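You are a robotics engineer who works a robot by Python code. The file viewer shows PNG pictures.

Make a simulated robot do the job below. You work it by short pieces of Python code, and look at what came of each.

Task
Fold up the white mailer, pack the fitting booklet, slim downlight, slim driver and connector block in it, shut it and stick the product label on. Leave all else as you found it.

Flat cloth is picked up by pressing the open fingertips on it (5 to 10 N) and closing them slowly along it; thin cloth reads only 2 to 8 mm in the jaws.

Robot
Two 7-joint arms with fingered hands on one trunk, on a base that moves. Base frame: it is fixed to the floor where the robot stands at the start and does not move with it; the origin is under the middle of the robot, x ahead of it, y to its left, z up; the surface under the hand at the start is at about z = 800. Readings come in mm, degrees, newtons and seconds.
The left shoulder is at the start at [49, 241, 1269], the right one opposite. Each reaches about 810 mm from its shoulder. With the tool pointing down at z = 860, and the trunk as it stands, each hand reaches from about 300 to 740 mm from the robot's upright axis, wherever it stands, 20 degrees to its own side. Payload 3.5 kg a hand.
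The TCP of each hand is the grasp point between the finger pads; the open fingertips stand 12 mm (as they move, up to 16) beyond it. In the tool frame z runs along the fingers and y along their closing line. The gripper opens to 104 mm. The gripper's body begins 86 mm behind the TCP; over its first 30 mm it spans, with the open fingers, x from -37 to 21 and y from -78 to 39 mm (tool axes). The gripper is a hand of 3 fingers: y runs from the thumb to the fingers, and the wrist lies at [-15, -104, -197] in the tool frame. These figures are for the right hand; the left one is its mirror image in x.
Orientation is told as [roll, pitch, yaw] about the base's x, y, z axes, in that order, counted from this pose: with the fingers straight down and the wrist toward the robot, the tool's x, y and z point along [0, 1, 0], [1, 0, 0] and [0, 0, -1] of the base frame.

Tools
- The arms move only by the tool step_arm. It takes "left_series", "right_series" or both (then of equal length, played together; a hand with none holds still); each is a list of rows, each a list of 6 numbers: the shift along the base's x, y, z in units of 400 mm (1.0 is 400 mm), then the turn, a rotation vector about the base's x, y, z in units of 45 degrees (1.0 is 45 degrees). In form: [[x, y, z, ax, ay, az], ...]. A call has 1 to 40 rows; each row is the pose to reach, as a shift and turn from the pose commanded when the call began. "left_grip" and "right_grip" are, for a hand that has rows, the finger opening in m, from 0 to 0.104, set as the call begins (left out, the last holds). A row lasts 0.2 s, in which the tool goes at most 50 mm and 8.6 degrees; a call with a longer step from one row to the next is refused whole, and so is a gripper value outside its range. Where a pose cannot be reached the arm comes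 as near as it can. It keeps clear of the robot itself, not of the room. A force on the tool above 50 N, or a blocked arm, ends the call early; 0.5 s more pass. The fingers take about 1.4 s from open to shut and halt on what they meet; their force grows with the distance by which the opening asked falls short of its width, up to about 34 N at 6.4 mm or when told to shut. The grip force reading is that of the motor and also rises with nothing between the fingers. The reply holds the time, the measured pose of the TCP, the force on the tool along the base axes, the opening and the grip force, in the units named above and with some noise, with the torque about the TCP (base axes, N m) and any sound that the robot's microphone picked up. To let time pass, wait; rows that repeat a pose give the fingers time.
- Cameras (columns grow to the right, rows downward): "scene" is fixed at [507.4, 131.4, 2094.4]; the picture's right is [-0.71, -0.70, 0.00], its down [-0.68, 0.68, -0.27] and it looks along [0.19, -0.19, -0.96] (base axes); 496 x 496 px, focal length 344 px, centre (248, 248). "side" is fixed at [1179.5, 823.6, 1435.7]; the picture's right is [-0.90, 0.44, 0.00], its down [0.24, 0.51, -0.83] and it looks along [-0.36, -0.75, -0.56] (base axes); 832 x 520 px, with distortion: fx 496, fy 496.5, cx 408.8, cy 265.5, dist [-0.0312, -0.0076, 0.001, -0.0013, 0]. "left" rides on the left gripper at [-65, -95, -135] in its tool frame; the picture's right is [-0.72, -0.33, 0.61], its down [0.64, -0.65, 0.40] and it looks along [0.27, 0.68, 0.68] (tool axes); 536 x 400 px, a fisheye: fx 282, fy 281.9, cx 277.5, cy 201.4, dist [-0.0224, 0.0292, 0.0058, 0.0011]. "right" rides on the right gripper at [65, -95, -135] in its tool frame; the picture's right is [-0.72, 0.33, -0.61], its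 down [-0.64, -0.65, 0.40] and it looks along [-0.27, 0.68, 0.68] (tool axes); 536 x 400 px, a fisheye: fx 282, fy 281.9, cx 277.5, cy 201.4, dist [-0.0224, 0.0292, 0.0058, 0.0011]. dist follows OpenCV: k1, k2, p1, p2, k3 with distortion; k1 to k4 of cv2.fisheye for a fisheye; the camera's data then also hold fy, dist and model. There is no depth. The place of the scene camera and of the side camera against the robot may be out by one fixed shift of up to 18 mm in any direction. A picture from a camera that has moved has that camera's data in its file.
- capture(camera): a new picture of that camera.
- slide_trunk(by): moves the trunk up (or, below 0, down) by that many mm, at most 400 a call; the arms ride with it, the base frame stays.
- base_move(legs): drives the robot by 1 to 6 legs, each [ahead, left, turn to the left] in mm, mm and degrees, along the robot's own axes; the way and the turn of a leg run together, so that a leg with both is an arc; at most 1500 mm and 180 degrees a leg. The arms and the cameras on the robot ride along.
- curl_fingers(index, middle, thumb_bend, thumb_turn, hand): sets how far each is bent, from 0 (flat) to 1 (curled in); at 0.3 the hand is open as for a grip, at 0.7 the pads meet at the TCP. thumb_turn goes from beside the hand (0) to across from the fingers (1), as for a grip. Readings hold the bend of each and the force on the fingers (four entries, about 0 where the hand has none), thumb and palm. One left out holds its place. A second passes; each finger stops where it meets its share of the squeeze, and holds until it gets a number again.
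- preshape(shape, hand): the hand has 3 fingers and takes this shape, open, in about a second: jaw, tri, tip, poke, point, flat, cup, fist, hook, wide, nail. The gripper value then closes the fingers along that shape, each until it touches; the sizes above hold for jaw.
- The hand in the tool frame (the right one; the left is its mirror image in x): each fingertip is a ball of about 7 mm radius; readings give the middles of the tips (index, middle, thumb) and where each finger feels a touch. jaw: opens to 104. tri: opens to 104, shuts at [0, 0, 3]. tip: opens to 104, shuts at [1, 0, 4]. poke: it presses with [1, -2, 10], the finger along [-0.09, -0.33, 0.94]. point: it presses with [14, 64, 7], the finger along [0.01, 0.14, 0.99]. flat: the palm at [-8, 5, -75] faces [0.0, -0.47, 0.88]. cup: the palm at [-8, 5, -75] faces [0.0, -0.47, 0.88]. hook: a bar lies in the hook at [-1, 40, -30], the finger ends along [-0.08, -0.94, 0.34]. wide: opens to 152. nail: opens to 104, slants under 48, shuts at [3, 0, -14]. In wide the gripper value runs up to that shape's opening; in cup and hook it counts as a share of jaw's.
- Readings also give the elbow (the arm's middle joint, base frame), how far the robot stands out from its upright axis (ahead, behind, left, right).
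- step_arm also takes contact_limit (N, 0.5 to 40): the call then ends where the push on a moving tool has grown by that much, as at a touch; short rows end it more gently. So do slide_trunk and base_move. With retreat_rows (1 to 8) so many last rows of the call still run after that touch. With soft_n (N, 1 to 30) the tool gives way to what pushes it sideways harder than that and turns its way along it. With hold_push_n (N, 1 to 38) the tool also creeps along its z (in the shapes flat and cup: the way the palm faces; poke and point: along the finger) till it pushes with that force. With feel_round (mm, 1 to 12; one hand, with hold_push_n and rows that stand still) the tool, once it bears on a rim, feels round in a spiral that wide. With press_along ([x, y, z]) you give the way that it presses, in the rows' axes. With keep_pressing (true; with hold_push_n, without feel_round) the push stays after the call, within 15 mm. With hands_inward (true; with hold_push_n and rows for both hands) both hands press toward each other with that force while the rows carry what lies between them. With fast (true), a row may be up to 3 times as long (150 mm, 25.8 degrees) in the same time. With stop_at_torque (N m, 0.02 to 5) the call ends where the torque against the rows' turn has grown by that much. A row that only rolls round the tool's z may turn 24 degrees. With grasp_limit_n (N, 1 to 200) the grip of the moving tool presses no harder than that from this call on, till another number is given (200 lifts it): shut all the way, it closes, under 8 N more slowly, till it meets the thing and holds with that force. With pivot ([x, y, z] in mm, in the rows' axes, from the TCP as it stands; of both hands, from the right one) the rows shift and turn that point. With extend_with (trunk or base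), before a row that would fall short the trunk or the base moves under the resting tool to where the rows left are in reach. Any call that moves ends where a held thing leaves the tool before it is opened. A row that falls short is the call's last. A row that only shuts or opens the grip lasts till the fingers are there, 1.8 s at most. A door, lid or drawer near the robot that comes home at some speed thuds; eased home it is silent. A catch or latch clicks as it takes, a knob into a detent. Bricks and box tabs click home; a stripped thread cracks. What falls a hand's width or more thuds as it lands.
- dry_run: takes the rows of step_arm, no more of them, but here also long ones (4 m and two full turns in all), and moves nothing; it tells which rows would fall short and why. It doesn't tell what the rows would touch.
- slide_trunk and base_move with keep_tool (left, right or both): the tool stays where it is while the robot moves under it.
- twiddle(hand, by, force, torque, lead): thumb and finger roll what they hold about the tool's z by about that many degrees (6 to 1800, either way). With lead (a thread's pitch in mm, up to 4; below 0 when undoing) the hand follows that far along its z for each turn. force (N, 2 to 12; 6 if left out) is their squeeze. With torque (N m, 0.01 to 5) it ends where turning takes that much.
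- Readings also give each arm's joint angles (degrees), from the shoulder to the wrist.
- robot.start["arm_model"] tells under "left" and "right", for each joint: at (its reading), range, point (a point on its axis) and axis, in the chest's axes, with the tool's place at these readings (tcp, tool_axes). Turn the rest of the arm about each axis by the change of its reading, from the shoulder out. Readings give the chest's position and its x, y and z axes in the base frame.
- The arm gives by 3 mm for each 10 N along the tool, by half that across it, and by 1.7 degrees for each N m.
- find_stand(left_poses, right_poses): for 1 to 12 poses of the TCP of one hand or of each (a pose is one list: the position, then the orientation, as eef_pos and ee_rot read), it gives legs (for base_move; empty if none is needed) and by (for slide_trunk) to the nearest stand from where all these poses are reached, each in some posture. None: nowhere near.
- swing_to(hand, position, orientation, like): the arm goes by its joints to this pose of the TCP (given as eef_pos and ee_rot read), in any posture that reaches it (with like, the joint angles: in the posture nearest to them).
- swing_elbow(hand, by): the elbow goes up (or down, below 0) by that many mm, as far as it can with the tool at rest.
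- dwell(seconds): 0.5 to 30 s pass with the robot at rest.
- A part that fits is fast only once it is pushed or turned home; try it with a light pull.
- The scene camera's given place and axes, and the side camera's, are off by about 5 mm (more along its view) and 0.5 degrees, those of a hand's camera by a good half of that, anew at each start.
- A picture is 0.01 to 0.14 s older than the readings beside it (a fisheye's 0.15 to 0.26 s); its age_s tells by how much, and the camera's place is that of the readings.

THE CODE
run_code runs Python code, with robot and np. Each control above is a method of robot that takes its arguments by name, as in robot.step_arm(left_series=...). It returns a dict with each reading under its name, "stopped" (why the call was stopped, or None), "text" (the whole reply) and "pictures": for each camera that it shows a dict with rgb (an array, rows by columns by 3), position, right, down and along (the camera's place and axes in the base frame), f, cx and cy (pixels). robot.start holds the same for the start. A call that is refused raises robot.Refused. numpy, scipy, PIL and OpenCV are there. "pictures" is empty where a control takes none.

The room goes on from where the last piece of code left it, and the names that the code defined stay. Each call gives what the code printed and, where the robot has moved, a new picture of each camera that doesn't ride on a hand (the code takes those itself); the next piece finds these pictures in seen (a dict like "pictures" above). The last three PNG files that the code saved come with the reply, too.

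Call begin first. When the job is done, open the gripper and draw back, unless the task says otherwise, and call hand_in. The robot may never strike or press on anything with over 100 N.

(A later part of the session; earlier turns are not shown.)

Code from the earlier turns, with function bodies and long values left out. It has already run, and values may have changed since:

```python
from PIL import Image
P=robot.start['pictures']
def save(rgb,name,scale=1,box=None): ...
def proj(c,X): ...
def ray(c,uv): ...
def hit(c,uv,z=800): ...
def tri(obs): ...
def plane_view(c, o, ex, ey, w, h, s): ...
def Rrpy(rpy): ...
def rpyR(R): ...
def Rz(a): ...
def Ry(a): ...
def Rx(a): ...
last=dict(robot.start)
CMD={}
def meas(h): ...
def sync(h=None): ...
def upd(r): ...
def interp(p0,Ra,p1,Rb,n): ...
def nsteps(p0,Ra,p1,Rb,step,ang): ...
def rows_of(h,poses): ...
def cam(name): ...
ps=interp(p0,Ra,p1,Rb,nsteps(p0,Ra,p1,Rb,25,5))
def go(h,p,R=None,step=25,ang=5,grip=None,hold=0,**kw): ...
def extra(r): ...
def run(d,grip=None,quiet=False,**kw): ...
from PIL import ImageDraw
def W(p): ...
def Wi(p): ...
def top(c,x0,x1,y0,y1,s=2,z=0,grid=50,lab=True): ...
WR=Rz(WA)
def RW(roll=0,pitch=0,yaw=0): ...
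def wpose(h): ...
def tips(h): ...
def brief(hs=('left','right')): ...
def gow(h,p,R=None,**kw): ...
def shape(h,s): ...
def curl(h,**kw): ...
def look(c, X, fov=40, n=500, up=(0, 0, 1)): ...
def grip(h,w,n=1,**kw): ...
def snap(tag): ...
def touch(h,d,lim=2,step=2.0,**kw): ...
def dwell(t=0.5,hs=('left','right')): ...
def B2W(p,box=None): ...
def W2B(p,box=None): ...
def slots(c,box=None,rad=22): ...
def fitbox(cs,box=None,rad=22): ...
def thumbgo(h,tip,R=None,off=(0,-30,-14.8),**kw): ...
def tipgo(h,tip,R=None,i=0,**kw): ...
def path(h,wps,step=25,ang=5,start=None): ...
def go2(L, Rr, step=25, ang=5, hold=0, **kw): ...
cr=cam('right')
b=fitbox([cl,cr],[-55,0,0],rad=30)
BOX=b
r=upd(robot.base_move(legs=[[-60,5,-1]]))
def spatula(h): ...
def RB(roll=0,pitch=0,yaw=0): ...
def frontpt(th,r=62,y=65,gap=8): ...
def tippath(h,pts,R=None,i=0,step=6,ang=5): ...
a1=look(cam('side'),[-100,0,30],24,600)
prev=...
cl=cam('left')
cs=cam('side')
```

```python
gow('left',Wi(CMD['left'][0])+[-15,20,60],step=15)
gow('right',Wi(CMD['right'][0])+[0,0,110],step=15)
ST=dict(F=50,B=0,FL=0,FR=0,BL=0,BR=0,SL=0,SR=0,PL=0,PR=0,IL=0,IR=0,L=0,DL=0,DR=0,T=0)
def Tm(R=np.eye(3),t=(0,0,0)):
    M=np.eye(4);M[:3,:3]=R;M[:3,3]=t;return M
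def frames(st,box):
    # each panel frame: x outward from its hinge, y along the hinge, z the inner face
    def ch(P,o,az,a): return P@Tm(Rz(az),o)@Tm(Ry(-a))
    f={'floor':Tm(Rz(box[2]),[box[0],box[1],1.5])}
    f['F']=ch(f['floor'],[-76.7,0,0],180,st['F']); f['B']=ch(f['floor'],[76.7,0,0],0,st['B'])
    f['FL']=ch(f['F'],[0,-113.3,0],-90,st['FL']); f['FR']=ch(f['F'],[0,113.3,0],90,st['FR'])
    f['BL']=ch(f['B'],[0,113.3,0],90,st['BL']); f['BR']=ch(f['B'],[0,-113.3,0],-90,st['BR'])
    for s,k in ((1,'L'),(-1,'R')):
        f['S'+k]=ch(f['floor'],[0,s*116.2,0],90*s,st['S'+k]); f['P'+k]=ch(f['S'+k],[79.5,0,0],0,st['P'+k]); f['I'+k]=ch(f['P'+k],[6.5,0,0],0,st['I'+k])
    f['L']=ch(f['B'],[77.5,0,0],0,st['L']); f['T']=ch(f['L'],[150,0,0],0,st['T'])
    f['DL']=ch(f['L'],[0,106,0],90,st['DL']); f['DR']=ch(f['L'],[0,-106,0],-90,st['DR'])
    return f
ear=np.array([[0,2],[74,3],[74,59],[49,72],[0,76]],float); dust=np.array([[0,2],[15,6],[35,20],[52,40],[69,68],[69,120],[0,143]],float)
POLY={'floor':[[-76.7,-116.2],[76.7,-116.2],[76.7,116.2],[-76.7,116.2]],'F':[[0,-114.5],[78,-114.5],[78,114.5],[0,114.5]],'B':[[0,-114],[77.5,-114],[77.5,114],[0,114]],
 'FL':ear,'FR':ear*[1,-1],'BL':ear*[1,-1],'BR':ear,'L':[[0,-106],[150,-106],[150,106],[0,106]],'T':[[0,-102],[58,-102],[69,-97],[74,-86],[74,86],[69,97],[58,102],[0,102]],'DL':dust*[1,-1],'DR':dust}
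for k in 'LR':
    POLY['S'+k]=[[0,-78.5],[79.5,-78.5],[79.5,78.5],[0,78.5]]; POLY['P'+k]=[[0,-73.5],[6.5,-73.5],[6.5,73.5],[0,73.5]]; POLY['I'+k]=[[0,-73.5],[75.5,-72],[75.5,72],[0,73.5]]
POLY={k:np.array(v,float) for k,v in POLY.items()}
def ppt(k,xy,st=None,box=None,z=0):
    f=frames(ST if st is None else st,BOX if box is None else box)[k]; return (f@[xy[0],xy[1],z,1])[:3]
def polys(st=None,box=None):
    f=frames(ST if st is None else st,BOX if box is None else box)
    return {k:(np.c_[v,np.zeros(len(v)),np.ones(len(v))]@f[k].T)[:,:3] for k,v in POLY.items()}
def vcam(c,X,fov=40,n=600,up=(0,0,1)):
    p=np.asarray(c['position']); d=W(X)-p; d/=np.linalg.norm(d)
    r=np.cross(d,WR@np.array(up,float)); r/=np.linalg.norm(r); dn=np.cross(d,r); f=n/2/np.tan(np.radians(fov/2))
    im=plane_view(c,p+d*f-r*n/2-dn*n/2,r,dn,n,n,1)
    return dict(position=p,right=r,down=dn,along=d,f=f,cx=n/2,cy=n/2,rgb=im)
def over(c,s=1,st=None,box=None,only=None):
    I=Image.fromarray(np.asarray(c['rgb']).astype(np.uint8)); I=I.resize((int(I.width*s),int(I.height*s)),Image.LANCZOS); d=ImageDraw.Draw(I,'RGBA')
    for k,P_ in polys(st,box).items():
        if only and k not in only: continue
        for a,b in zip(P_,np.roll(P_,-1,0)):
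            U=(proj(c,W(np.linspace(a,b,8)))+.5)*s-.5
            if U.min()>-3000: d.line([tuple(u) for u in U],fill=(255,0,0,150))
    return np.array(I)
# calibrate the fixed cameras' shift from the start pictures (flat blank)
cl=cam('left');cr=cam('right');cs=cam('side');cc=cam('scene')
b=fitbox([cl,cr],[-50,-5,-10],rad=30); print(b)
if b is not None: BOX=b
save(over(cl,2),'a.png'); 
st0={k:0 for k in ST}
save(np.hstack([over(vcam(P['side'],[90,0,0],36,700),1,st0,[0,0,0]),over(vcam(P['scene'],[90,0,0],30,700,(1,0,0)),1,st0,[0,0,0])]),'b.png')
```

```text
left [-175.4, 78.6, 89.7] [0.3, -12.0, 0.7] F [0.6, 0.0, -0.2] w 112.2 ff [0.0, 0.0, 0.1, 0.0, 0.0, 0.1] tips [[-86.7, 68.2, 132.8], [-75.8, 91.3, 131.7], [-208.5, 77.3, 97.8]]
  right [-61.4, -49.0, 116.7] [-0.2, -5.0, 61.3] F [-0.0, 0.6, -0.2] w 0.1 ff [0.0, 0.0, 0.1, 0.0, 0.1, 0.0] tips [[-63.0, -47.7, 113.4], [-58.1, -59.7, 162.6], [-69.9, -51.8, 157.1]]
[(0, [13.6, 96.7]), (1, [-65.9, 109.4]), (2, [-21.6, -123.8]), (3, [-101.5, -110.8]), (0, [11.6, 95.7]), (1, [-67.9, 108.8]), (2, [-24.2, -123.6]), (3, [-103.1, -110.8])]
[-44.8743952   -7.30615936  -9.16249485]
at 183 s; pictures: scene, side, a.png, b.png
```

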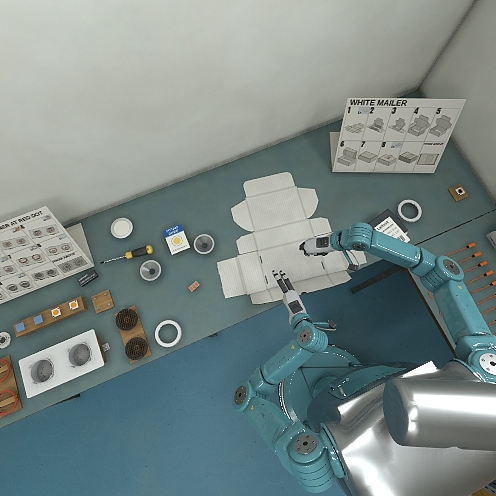

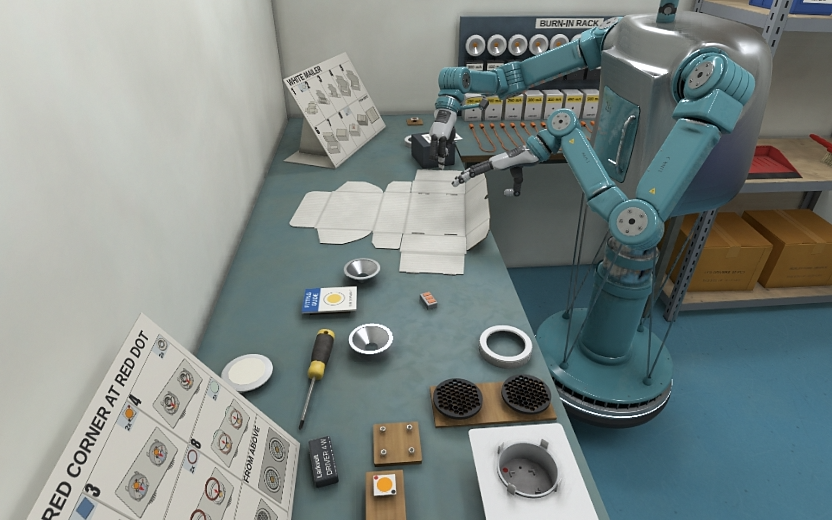

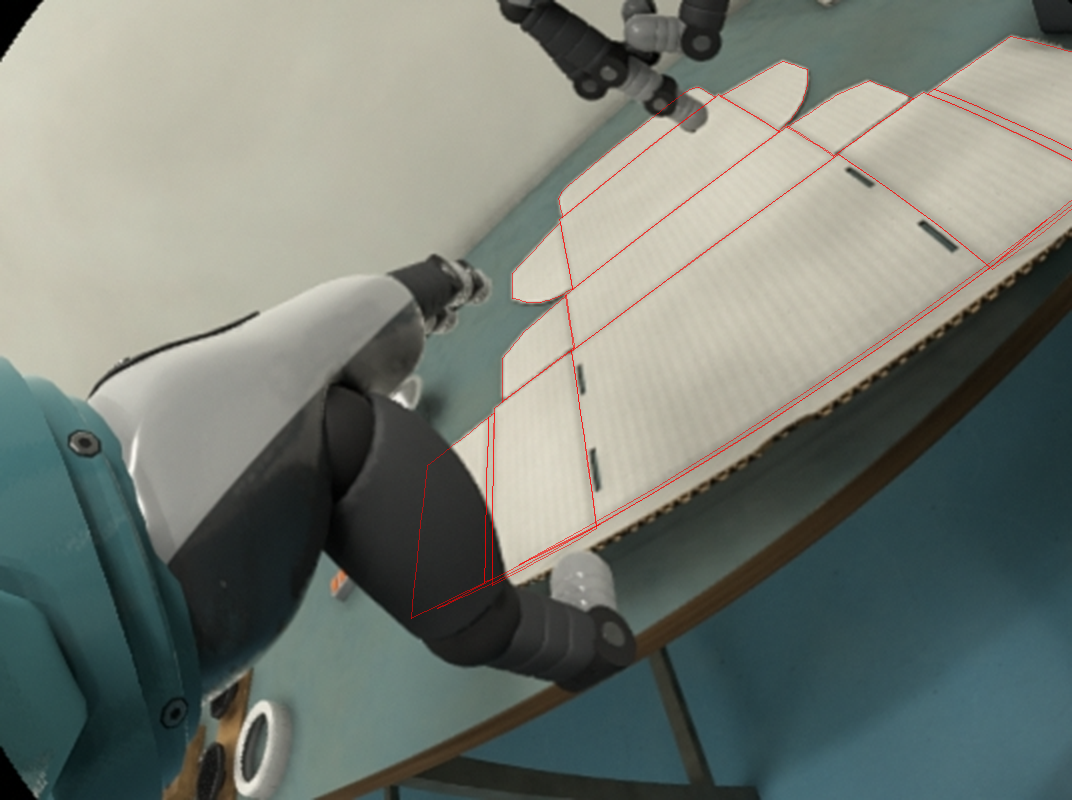

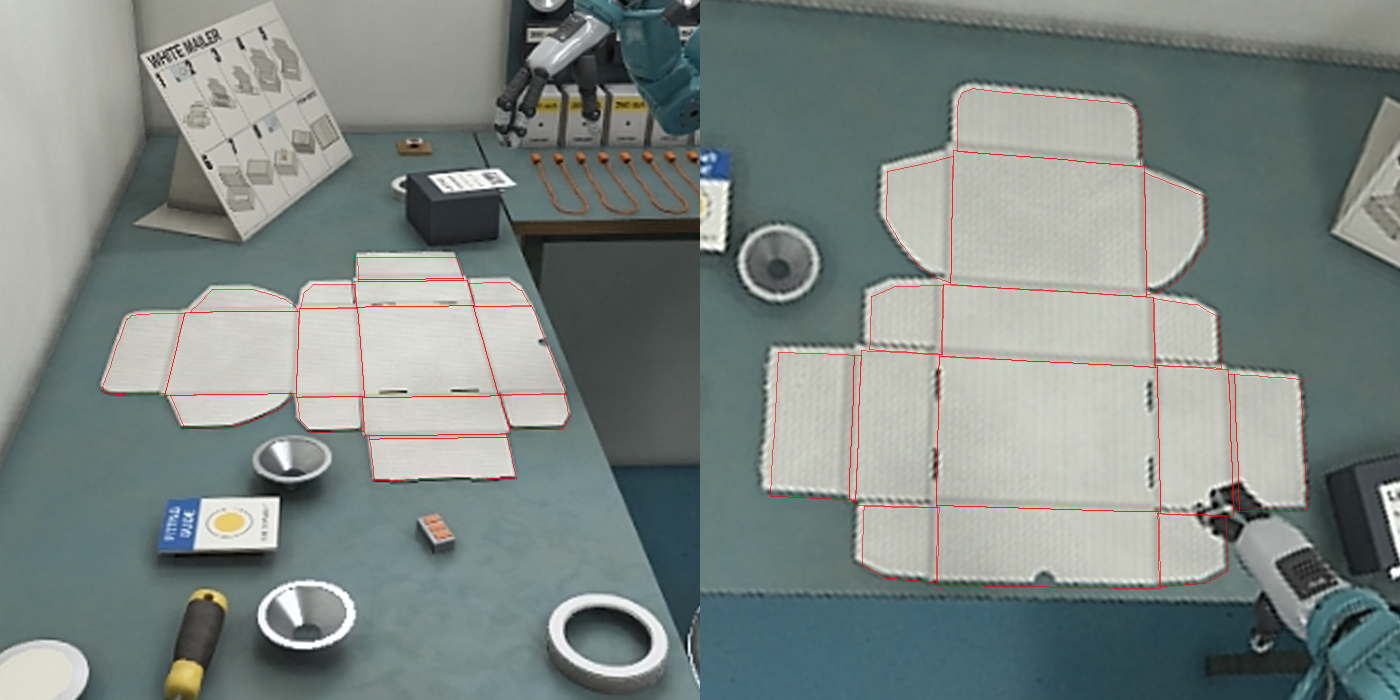

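```python
CORR={'scene':WR@np.array([-4.5,-4.5,0]),'side':WR@np.array([-1.5,2,-1.5])}
def cam(name):
    c=dict(robot.capture(camera=name)['pictures'][name])
    if name in CORR: c['position']=c['position']+CORR[name]
    return c
ST['F']=42
gow('left',[-230,130,100],RB(0,-10,-25))
shape('left','flat'); shape('left','flat'); print(last['left_fingertips'])
shape('right','jaw'); grip('right',104,2)
gow('right',B2W([15,-5,60]),RB(0,0,75))
gow('right',B2W([15,-5,18]),step=10)
gow('right',B2W([15,-5,6]),step=2,hold=2)
tipgo('left',frontpt(42,62,20,40),RB(0,-14,-25),i=1)
brief(); print(Wi(last['left_elbow']),Wi(last['right_elbow']))
cs=cam('side');cr=cam('right')
save(over(vcam(cs,[-80,0,50],26,700)),'a.png'); save(cr['rgb'],'b.png',1.3)
```

```text
left [-230.7, 129.2, 101.5] [0.0, -10.3, -34.1] F [-0.3, 0.2, -0.1] w 112.2 ff [0.0, 0.0, 0.1, 0.0, 0.0, 0.0] tips [[-162.8, 69.4, 142.0], [-140.7, 82.2, 140.5], [-258.4, 146.9, 110.6]]
[[-11.4, 95.6, -23.8], [11.5, 106.3, -20.3], [-40.9, 55.7, -47.1]]
  right [-28.9, -17.8, 60.7] [-0.1, -0.1, 65.9] F [-0.2, 0.0, -0.8] w 96.4 ff [0.0, 0.1, 0.1, 0.2, 0.0, 0.0] tips [[-10.6, 38.1, 57.6], [5.1, 31.4, 56.1], [-53.9, -72.8, 59.4]]
  right [-31.2, -16.8, 19.3] [-0.1, -0.1, 65.9] F [-0.5, -0.3, 0.7] w 96.4 ff [0.0, 0.0, 0.0, 0.0, 0.1, 0.0] tips [[-12.9, 39.1, 16.2], [2.9, 32.4, 14.7], [-56.1, -71.8, 18.0]]
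  right [-29.0, -14.5, 13.8] [-0.5, -1.4, 66.0] F [-1.9, -5.2, 11.2] w 95.4 ff [0.0, 10.5, 0.0, 0.1, 0.6, 0.1] tips [[-10.7, 41.5, 12.0], [4.1, 33.3, 10.8], [-53.8, -69.5, 11.1]]
  left [-278.4, 81.1, -31.3] [0.1, -14.3, -34.2] F [1.3, 1.0, 2.0] w 96.1 ff [0.0, 1.7, 0.1, 0.0, 0.0, 0.0] tips [[-213.0, 22.9, 15.4], [-189.8, 35.8, 16.6], [-266.3, 24.0, 27.4]]
  left [-278.4, 81.1, -31.3] [0.1, -14.3, -34.2] F [1.3, 1.0, 2.0] w 96.1 ff [0.0, 1.7, 0.1, 0.0, 0.0, 0.0] tips [[-213.0, 22.9, 15.4], [-189.8, 35.8, 16.6], [-266.3, 24.0, 27.4]]
  right [-29.0, -14.3, 13.8] [-0.3, -1.2, 66.0] F [-1.7, -2.5, 10.5] w 91.6 ff [0.1, 8.9, 0.1, 0.0, 2.1, 0.0] tips [[-10.8, 41.7, 11.8], [5.8, 37.1, 11.8], [-52.9, -65.5, 11.2]]
[-533.19730854  419.68668814  148.4       ] [-296.07499955 -270.48935505  236.5       ]
at 197 s; pictures: scene, side, a.png, b.png
```

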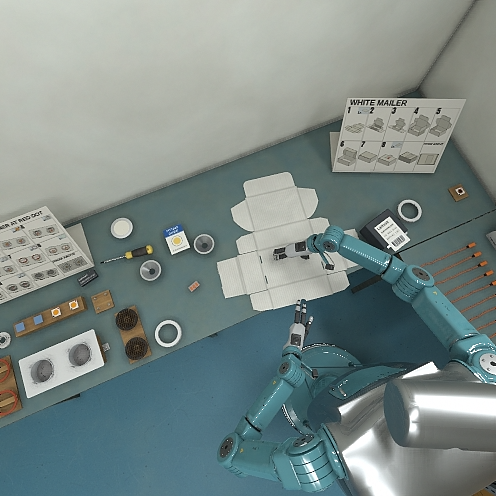

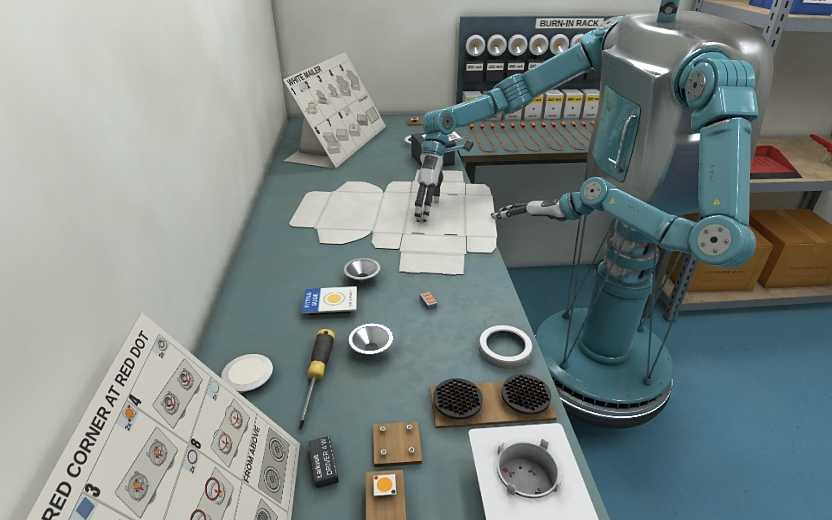

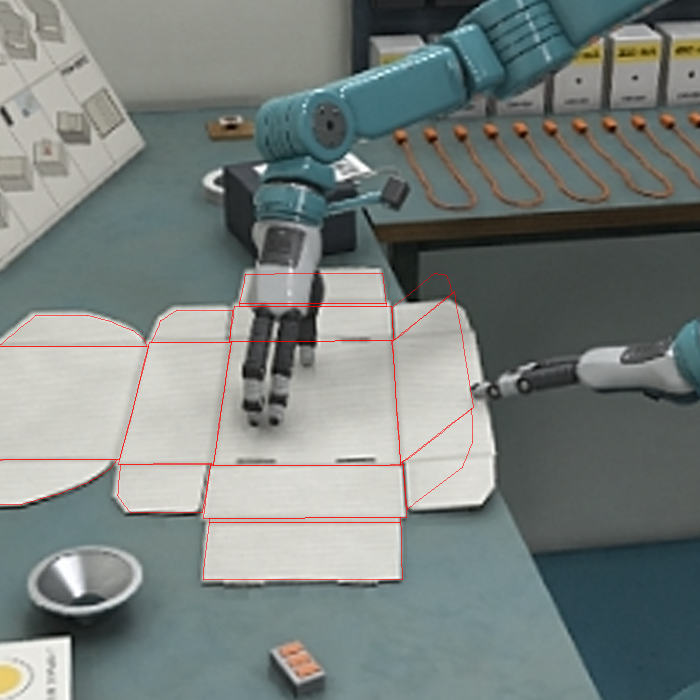

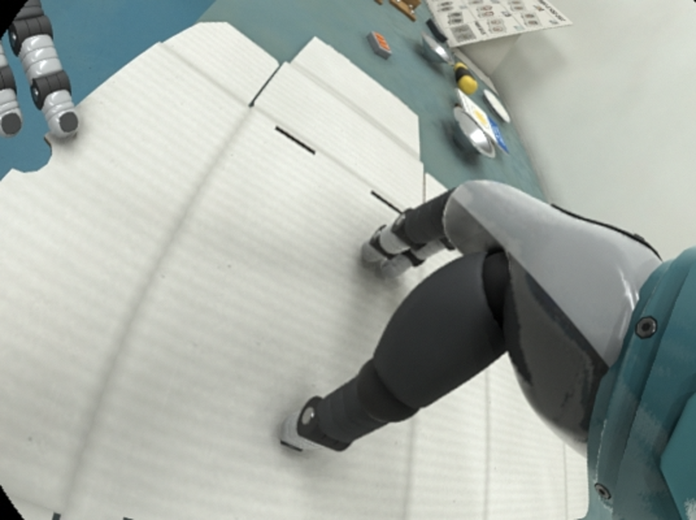

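```python
gow('left',Wi(CMD['left'][0])+[0,0,60],step=10)
def chain(base,tip,L,k,bulge):
    d=tip-base; D=np.linalg.norm(d); u=d/D; n=bulge-u*(bulge@u); n/=np.linalg.norm(n)
    best=None
    for q in np.radians(np.arange(0,125,1.)):
        an=np.array([0,q,q+k*q]); pts=np.cumsum(np.c_[L*np.cos(an),-L*np.sin(an)],0)
        e=abs(np.linalg.norm(pts[-1])-D)
        if best is None or e<best[0]: best=(e,pts)
    pts=best[1]; a=np.arctan2(pts[-1,1],pts[-1,0]); c_,s_=np.cos(-a),np.sin(-a)
    pts=pts@np.array([[c_,s_],[-s_,c_]])*D/np.linalg.norm(pts[-1])
    return [base]+[base+u*p[0]+n*p[1] for p in pts]
SPAT={'left':False,'right':False}
def spheres(h,ft=None):
    ft=np.array(last[h+'_fingertips'] if ft is None else ft,float).copy()
    if h=='left': ft[:,0]*=-1
    S_=[]
    def cap(n,a,b,r0,r1):
        a=np.array(a,float);b=np.array(b,float); m=max(2,int(np.linalg.norm(b-a)/(0.7*min(r0,r1)))+1)
        for t in np.linspace(0,1,m): S_.append((n,*(a+(b-a)*t),r0+(r1-r0)*t))
    for nm,base,tp,L in (('idx',[6,24,-86],ft[0],[48,26,21]),('mid',[-15,27,-85],ft[1],[51,28,23])):
        d=tp-base; J=chain(np.array(base,float),tp,np.array(L,float),0.7,np.array([0,d[2],-d[1]]))
        cap(nm+'P',J[0],J[1],12,10); cap(nm+'M',J[1],J[2],9,8.5); cap(nm+'D',J[2],J[3],8,7)
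        cap('palm',base,[base[0]*1.2-3,-55,-150],13,20)
    base=np.array([2,-33,-110.]); d=ft[2]-base
    if SPAT[h]: J=[base,ft[2]+[0,-24,-40],ft[2]+[0,-25,0],ft[2]]
    else: J=chain(base,ft[2],np.array([52,39,25.]),1.2,np.array([0,-d[2],d[1]]))
    cap('thM',J[0],J[1],19,13); cap('thP',J[1],J[2],11,10); cap('thD',J[2],J[3],8.5,7.5)
    cap('wrist',[-15,-72,-162],[-15,-104,-197],42,45); cap('cam',[70,-104,-144],[20,-85,-160],20,12)
    nm=[s[0] for s in S_]; A=np.array([s[1:] for s in S_])
    if h=='left': A[:,0]*=-1
    return np.array(nm),A[:,:3],A[:,3]
def polydist(Q,poly):
    # Q: n x 3 in the panel frame
    a=poly; b=np.roll(poly,-1,0); e=b-a; q=Q[:,None,:2]-a[None]
    t=np.clip((q*e).sum(2)/(e*e).sum(1),0,1); d=np.linalg.norm(q-t[...,None]*e,axis=2).min(1)
    cr_=e[None,:,0]*q[...,1]-e[None,:,1]*q[...,0]; ins=(cr_>=0).all(1)|(cr_<=0).all(1)
    return np.hypot(np.where(ins,0,d),Q[:,2])
OBST={'dispenser':([-110,-375,40],[62,72,42]),'reflector':([158,281,16],[42,42,17])}
def clear(h,poses,st=None,box=None,thr=4,other=True,sts=None,ft=None,pr=True):
    nm,C,r=spheres(h,ft); res={}
    oh='left' if h=='right' else 'right'; n2,C2,r2=spheres(oh); po,Ro=CMD[oh] if other is True else (other if other else CMD[oh]); X2=Wi(po+C2@Ro.T)
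    def note(k,d,i):
        j=d.argmin()
        if d[j]<thr and (k not in res or d[j]<res[k][0]): res[k]=(round(float(d[j]),1),str(nm[j]),i)
    fr=frames(ST if st is None else st,BOX if box is None else box)
    for i,(p,R) in enumerate(poses):
        X=Wi(p+C@R.T)
        if sts: fr=frames(sts[i],BOX if box is None else box)
        for k,M in fr.items(): note(k,polydist((X-M[:3,3])@M[:3,:3],POLY[k])-r-1.3,i)
        note('table',np.hypot(np.maximum(-171-X[:,0],0),np.maximum(X[:,2],0))-r,i)
        for k,(c_,hs) in OBST.items(): note(k,np.linalg.norm(np.maximum(np.abs(X-c_)-hs,0),axis=1)-r,i)
        if other is not False: note('otherhand',(np.linalg.norm(X[:,None]-X2[None],axis=2)-r2[None]).min(1)-r-6,i)
    if pr and res: print('  clearance',h,res,'of',len(poses))
    return res
def dense(h,ps,start=None):
    out=[];a=CMD[h] if start is None else start
    for b in ps: out+=interp(*a,*b,nsteps(*a,*b,5,2)); a=b
    return out
def mv(h,wps,step=25,ang=5,ok=(),thr=3,hold=0,grip=None,**kw):
    ps=path(h,wps,step,ang); res=clear(h,dense(h,ps),thr=thr)
    bad={k:v for k,v in res.items() if k not in ok and not (v[2]==0 and v[0]>-4)}
    if bad: raise Exception('would touch %s'%bad)
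    return run({h:ps+[ps[-1]]*hold},grip={h:grip} if grip is not None else None,**kw)
def tp(h,tip,R=None,i=0):
    R=CMD[h][1] if R is None else R
    return (Wi(W(tip)-R@np.array(last[h+'_fingertips'][i])),R)
def drawhand(c,im,h,s=1):
    I=Image.fromarray(im); d=ImageDraw.Draw(I,'RGBA'); nm,C,r=spheres(h); p,R=meas(h); X=p+C@R.T
    for x,rr in zip(X,r):
        u=proj(c,x)*s; q=rr*c['f']/np.linalg.norm(x-c['position'])*s
        d.ellipse([u[0]-q,u[1]-q,u[0]+q,u[1]+q],outline=(255,255,0,110))
    return np.array(I)
cs=cam('side'); v=vcam(cs,[-140,0,80],30,900); ST['F']=28
save(drawhand(v,drawhand(v,over(v),'left'),'right'),'a.png')
```

```text
left [-279.5, 81.2, 27.8] [0.1, -13.9, -34.5] F [0.1, 0.8, 1.0] w 96.1 ff [0.1, 0.0, 0.0, 0.0, 0.0, 0.1] tips [[-214.2, 22.5, 73.8], [-193.3, 35.4, 69.6], [-267.4, 23.8, 86.3]]
at 201 s; pictures: scene, side, a.png
```

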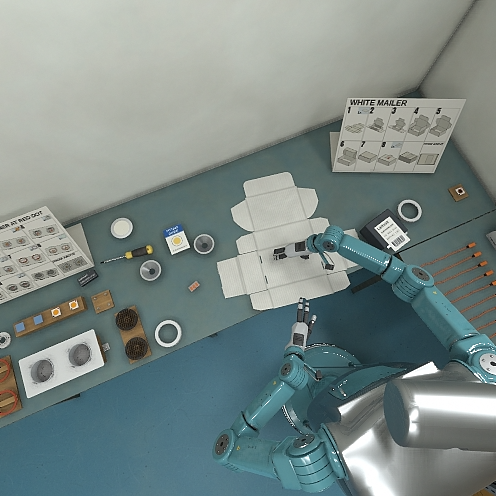

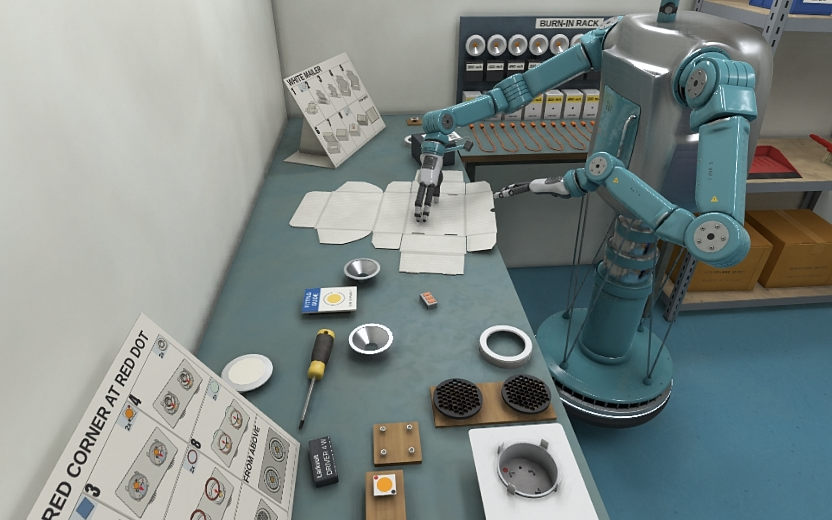

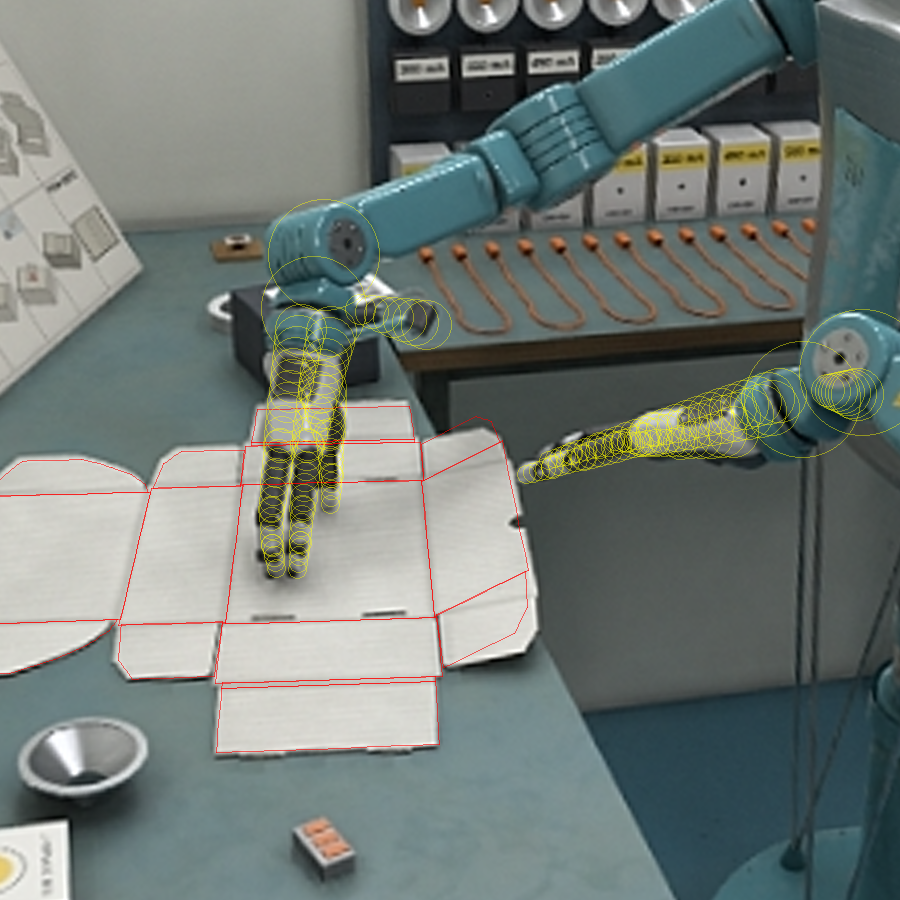

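```python
ST['F']=12
mv('left',[([-250,100,70],RB(0,-10,0))])
spatula('left'); SPAT['left']=True
gow('right',B2W([15,-5,1]),step=2,hold=2)
Rl=RB(0,-12,22)
mv('left',[tp('left',B2W([-185,50,60]),Rl,2),tp('left',B2W([-185,50,-3]),Rl,2)])
mv('left',[tp('left',frontpt(12,66,55,13),Rl,2)],step=6,ok=('F',))
ths=np.arange(12,116,4.)
ps=[(W(tp('left',frontpt(a,65,55),Rl,2)[0]),Rl) for a in ths]
sts=[dict(ST,F=a) for a in ths]
clear('left',ps,sts=sts); clear('right',[CMD['right']]*len(ths),sts=sts)
```

```text
left [-249.6, 101.2, 69.0] [-0.3, -10.1, -8.8] F [0.0, -0.6, 0.0] w 96.1 ff [0.1, 0.0, 0.1, 0.0, 0.0, 0.1] tips [[-162.5, 76.3, 109.3], [-149.1, 97.0, 104.0], [-210.1, 54.4, 124.8]]
[[-12.4, 95.7, -24.6], [10.4, 107.0, -18.1], [-1.2, -29.6, -15.3]]
  right [-29.7, -13.1, 13.0] [-0.6, -1.0, 66.1] F [0.5, 0.5, 18.7] w 90.9 ff [0.0, 9.6, 0.1, 0.0, 8.0, 0.1] tips [[-11.6, 42.9, 10.8], [4.1, 36.3, 10.3], [-52.1, -61.3, 9.9]]
  left [-190.2, 79.1, -11.1] [0.0, -11.9, 12.8] F [-0.3, -0.0, -1.0] w 111.7 ff [0.0, 0.1, 0.0, 0.0, 0.0, 0.1] tips [[-101.1, 86.7, 32.7], [-94.1, 111.6, 28.7], [-221.3, 70.8, -2.2]]
  clearance left {'table': (0.3, 'thD', 13)} of 14
Traceback (most recent call last):
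  File "code28", line 8, in <module>
    mv('left',[tp('left',frontpt(12,66,55,13),Rl,2)],step=6,ok=('F',))
    ~~^^^^^^^^^^^^^^^^^^^^^^^^^^^^^^^^^^^^^^^^^^^^^^^^^^^^^^^^^^^^^^^^
  File "code27", line 63, in mv
    if bad: raise Exception('would touch %s'%bad)
            ^^^^^^^^^^^^^^^^^^^^^^^^^^^^^^^^^^^^^
Exception: would touch {'table': (0.3, 'thD', 13)}
at 217 s; pictures: scene, side
```

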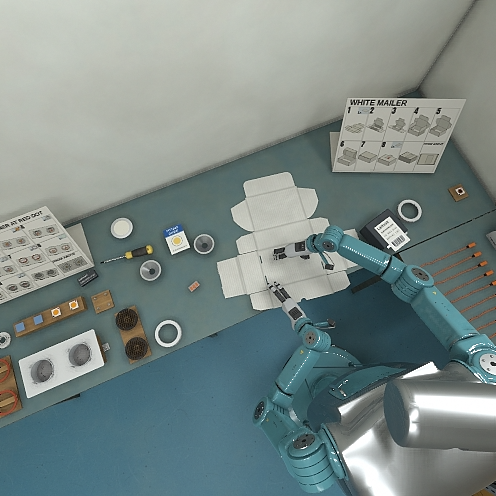

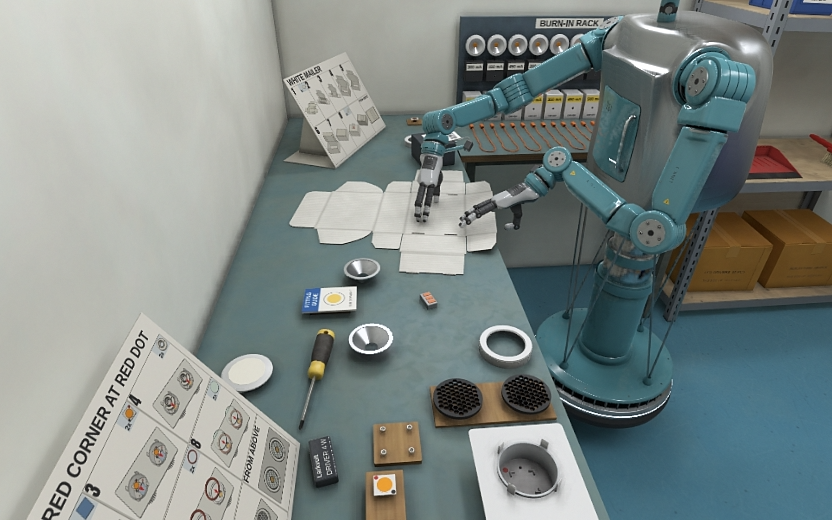

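```python
mv('left',[tp('left',frontpt(12,69,50,12),Rl,2)],step=6,ok=('F',),thr=1)
ths=np.arange(16,117,4.)
ps=[(W(tp('left',frontpt(a,np.interp(a,[12,50],[69,65]),50),Rl,2)[0]),Rl) for a in ths]
sts=[dict(ST,F=a) for a in ths]
clear('left',ps,sts=sts,thr=10); clear('right',[CMD['right']]*len(ths),sts=sts,thr=10)
save(cam('left')['rgb'],'a.png',1.2)
```

```text
left [-152.1, 72.3, -5.5] [-0.1, -11.9, 12.8] F [0.1, -0.7, 0.1] w 111.7 ff [0.1, 0.0, 0.1, 0.0, 0.1, 0.1] tips [[-62.9, 79.9, 38.3], [-55.9, 104.8, 34.3], [-183.1, 64.0, 3.4]]
  clearance left {'F': (-0.7, 'thD', 25), 'table': (7.8, 'thD', 0)} of 26
  clearance right {'floor': (-0.7, 'thD', 0), 'table': (2.1, 'thD', 0)} of 26
at 221 s; pictures: scene, side, a.png
```

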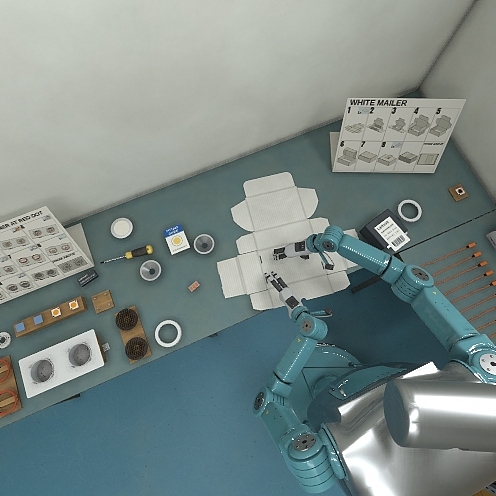

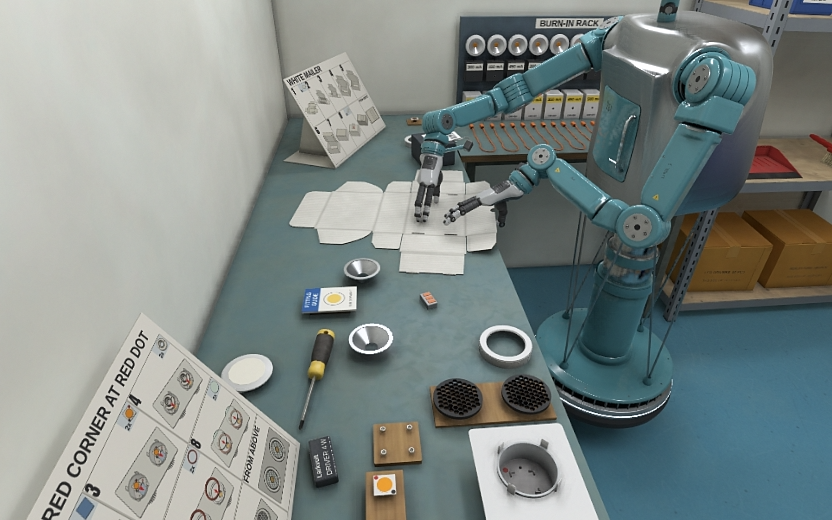

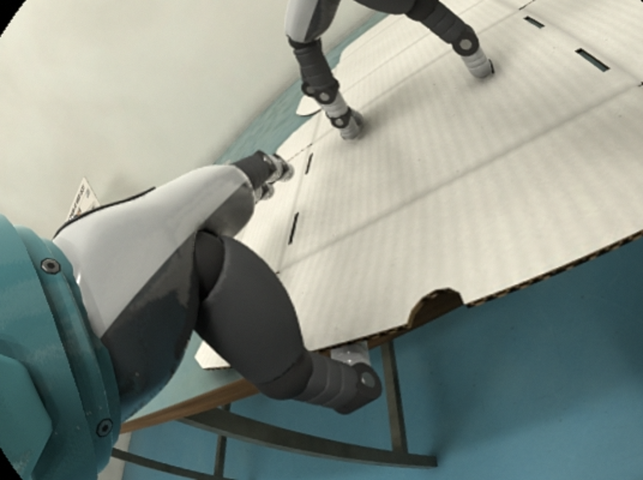

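```python
def FW(h): return (np.array(last[h+'_ft_force'])@WR).round(1)
for i in range(0,len(ps),4):
    run({'left':ps[i:i+4]},quiet=True); print(ths[min(i+3,len(ths)-1)],last['left_finger forces'][4],FW('left'),FW('right'),W2B(tips('left')[2]).round(1))
for i in range(2):
    upd(robot.dwell(seconds=1.5)); print(last['left_finger forces'][4])
a1=over(vcam(cam('side'),[-80,0,50],24,650),st=dict(ST,F=116))
for a in [108,100,92,84,76,68,60]:
    run({'left':[(W(tp('left',frontpt(a,65,50),Rl,2)[0]),Rl)]},quiet=True); print(a,last['left_finger forces'][4])
ST['F']=85
a2=over(vcam(cam('side'),[-80,0,50],24,650)); save(np.hstack([a1,a2]),'a.png')
save(over(cam('left'),1.5),'b.png')
```

```text
28.0 1.5 [-1.1  0.  -1. ] [ 1.4  0.6 18.1] [-140.8   49.    26.8]
44.0 2.9 [-2.2  0.6 -3.9] [ 0.2 -1.1 18.6] [-131.8   50.9   39.6]
60.0 3.9 [-3.2  0.2 -1.4] [ 0.6  1.2 17.7] [-118.6   50.9   50.7]
76.0 4.0 [-3.6  0.4 -3. ] [ 0.4 -0.6 17.5] [-104.6   48.6   61.1]
92.0 3.9 [-3.8  0.2 -1.3] [ 1.1 -0.  17.4] [-86.7  51.9  65. ]
108.0 3.7 [-4.3  0.3 -1.2] [ 1.1 -0.1 17.3] [-67.2  49.1  66.4]
116.0 3.8 [-4.4  0.6  0.6] [ 0.9  0.7 17.5] [-58.8  48.6  63.7]
3.2
2.8
108 1.6
100 1.0
92 0.4
84 0.0
76 0.0
68 0.0
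60 0.1
at 244 s; pictures: scene, side, a.png, b.png
```

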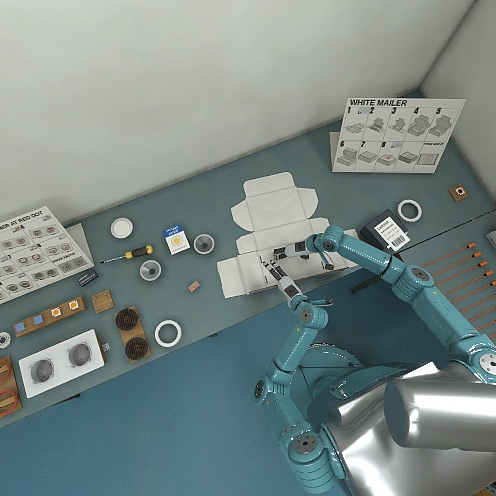

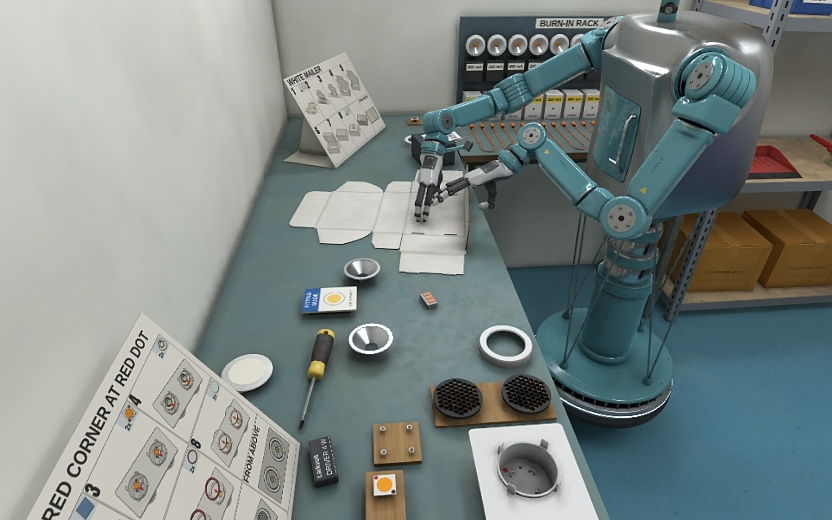

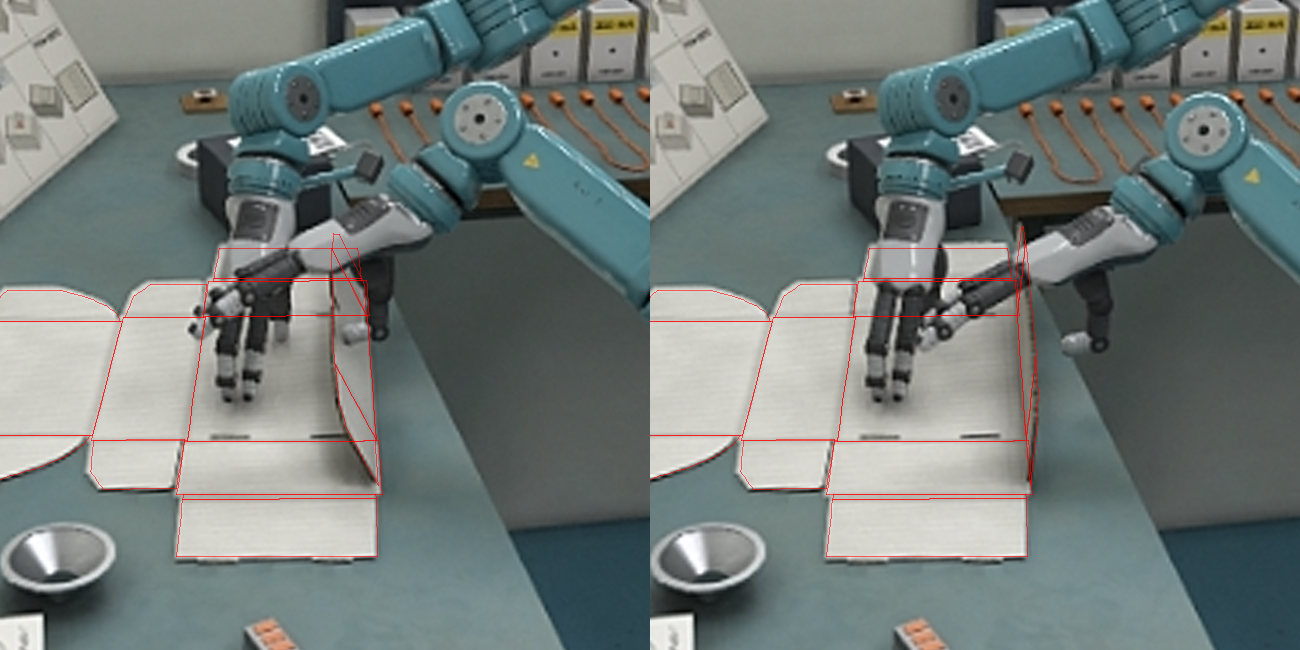

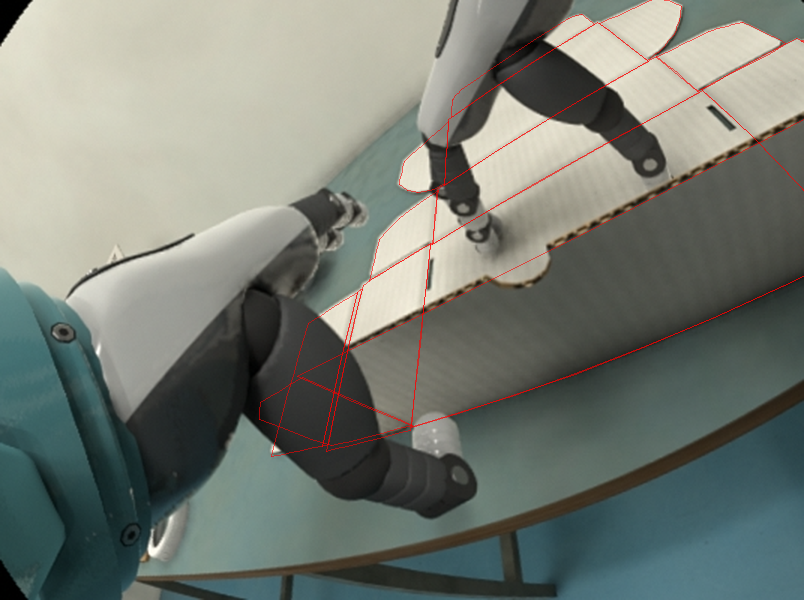

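```python
mv('left',[(Wi(CMD['left'][0])+[-10,10,70],None),([-200,200,150],RB(0,15,-40))])
def pointer(h):
    shape(h,'poke'); SPAT[h]=False
    for i in range(2): curl(h,index=0.0)
    print(last[h+'_bend'],last[h+'_fingertips'])
pointer('left')
def fold_plan(h,k,angs,xy,Rf,gap=8.3,i=0,key=None,st=None):
    sts=[dict(ST if st is None else st,**{key or k:a}) for a in angs]; ps=[]
    for a,s in zip(angs,sts):
        R=Rf(a) if callable(Rf) else Rf; q=xy(a) if callable(xy) else xy
        ps.append((W(tp(h,ppt(k,q,s,z=-gap),R,i)[0]),R))
    return ps,sts
Rl=RB(0,22,-60)
angs=np.arange(-12,125,6.)
ps,sts=fold_plan('left','FL',angs,[58,46],Rl)
clear('left',ps,sts=sts,thr=10); clear('right',[CMD['right']]*len(ps),sts=sts,thr=10)
print(robot.dry_run(left_series=rows_of('left',ps))['text'])
```

```text
left [-201.4, 200.7, 149.9] [0.1, 15.0, -49.1] F [0.0, 0.2, -0.3] w 112.1 ff [0.1, 0.1, 0.1, 0.0, 0.0, 0.1] tips [[-146.1, 117.8, 148.9], [-122.6, 127.0, 141.4], [-218.4, 218.9, 172.6]]
[0.03, 0.93, 1.0, 0.99] [[-11.1, 93.3, -20.2], [8.4, -4.5, -47.0], [-7.4, -3.1, -41.0]]
  clearance left {'FL': (-1.2, 'idxM', 0)} of 23
  clearance right {'floor': (-0.3, 'midD', 0), 'table': (2.5, 'midD', 0)} of 23
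every row is in reach
left fingertips at the last pose, as now bent (base frame): [[619.0, -121.0, 856.0], [641.0, -36.0, 914.0], [625.0, -34.0, 908.0]]
at 255 s; pictures: scene, side
```

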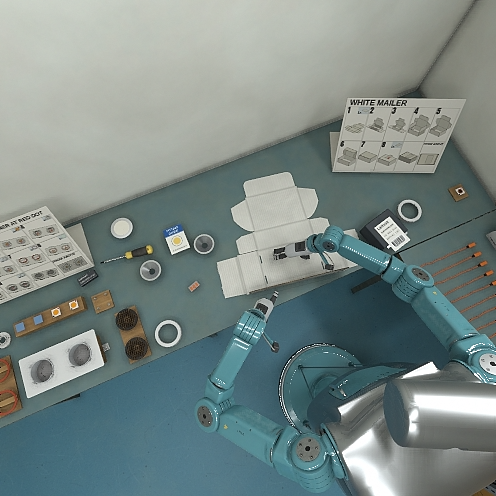

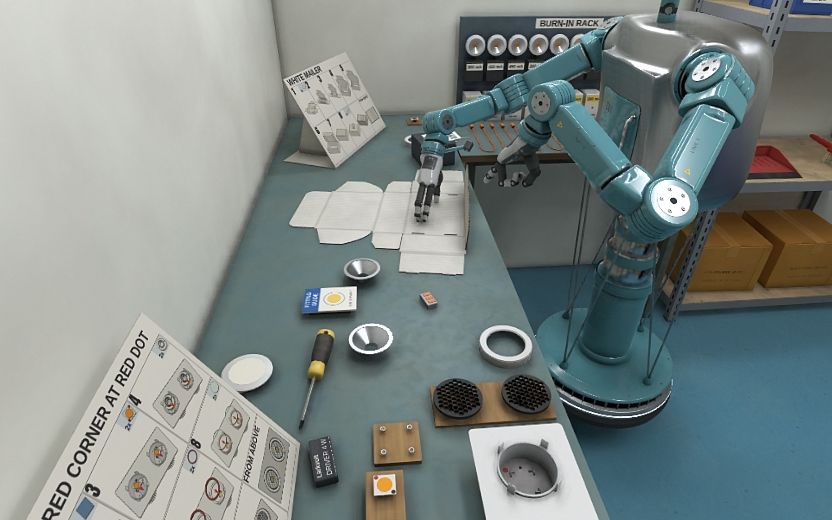

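```python
def torow(pose): return (Wi(pose[0]),pose[1])
p,R=torow(ps[0]); mv('left',[(p+[-15,0,40],R),(p,R)],step=15)
def runarc(h,ps,angs,n=5,fi=0):
    oh='left' if h=='right' else 'right'
    for i in range(0,len(ps),n):
        r=run({h:ps[i:i+n]},quiet=True); print(angs[min(i+n,len(angs))-1],last[h+'_finger forces'],FW(h),FW(oh))
        if r['stopped']: return False
    return True
runarc('left',ps[1:-1],angs[1:-1]); run({'left':[ps[-1]]},quiet=True)
upd(robot.dwell(seconds=2)); print(last['left_finger forces'])
a1=over(vcam(cam('side'),[-80,50,50],20,600),st=dict(ST,FL=120))
run({'left':ps[::-1][1:9]},quiet=True)
ST['FL']=90
a2=over(vcam(cam('side'),[-80,50,50],20,600)); save(np.hstack([a1,a2]),'a.png')
save(over(cam('left'),1.5),'b.png')
```

```text
left [-140.4, 265.4, 63.4] [-0.0, 22.0, -69.3] F [-0.3, -0.1, 0.4] w 85.6 ff [0.1, 0.0, 0.0, 0.1, 0.0, 0.0] tips [[-116.0, 167.9, 50.2], [-127.8, 255.8, 108.7], [-142.9, 251.1, 102.6]]
18.0 [1.0, 0.0, 0.1, 0.1, 0.1, 0.0] [-1.3  0.1  1.2] [-1.1 -1.2 16.4]
48.0 [0.5, 0.0, 0.1, 0.0, 0.0, 0.1] [ 0.1 -0.4  0.7] [-0.2  0.6 18.1]
78.0 [0.8, 0.0, 0.0, 0.1, 0.0, 0.0] [-0.1  0.9 -0.1] [-0.1  0.4 18.3]
108.0 [10.6, 0.1, 0.1, 0.0, 0.0, 0.0] [ 4.9 -2.5  5.2] [-1.3  0.2 18. ]
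114.0 [0.4, 0.0, 0.0, 0.1, 0.1, 0.0] [1.3 0.3 1. ] [-1.7  0.1 17.6]
[0.1, 0.1, 0.1, 0.1, 0.1, 0.0]
at 275 s; pictures: scene, side, a.png, b.png
```

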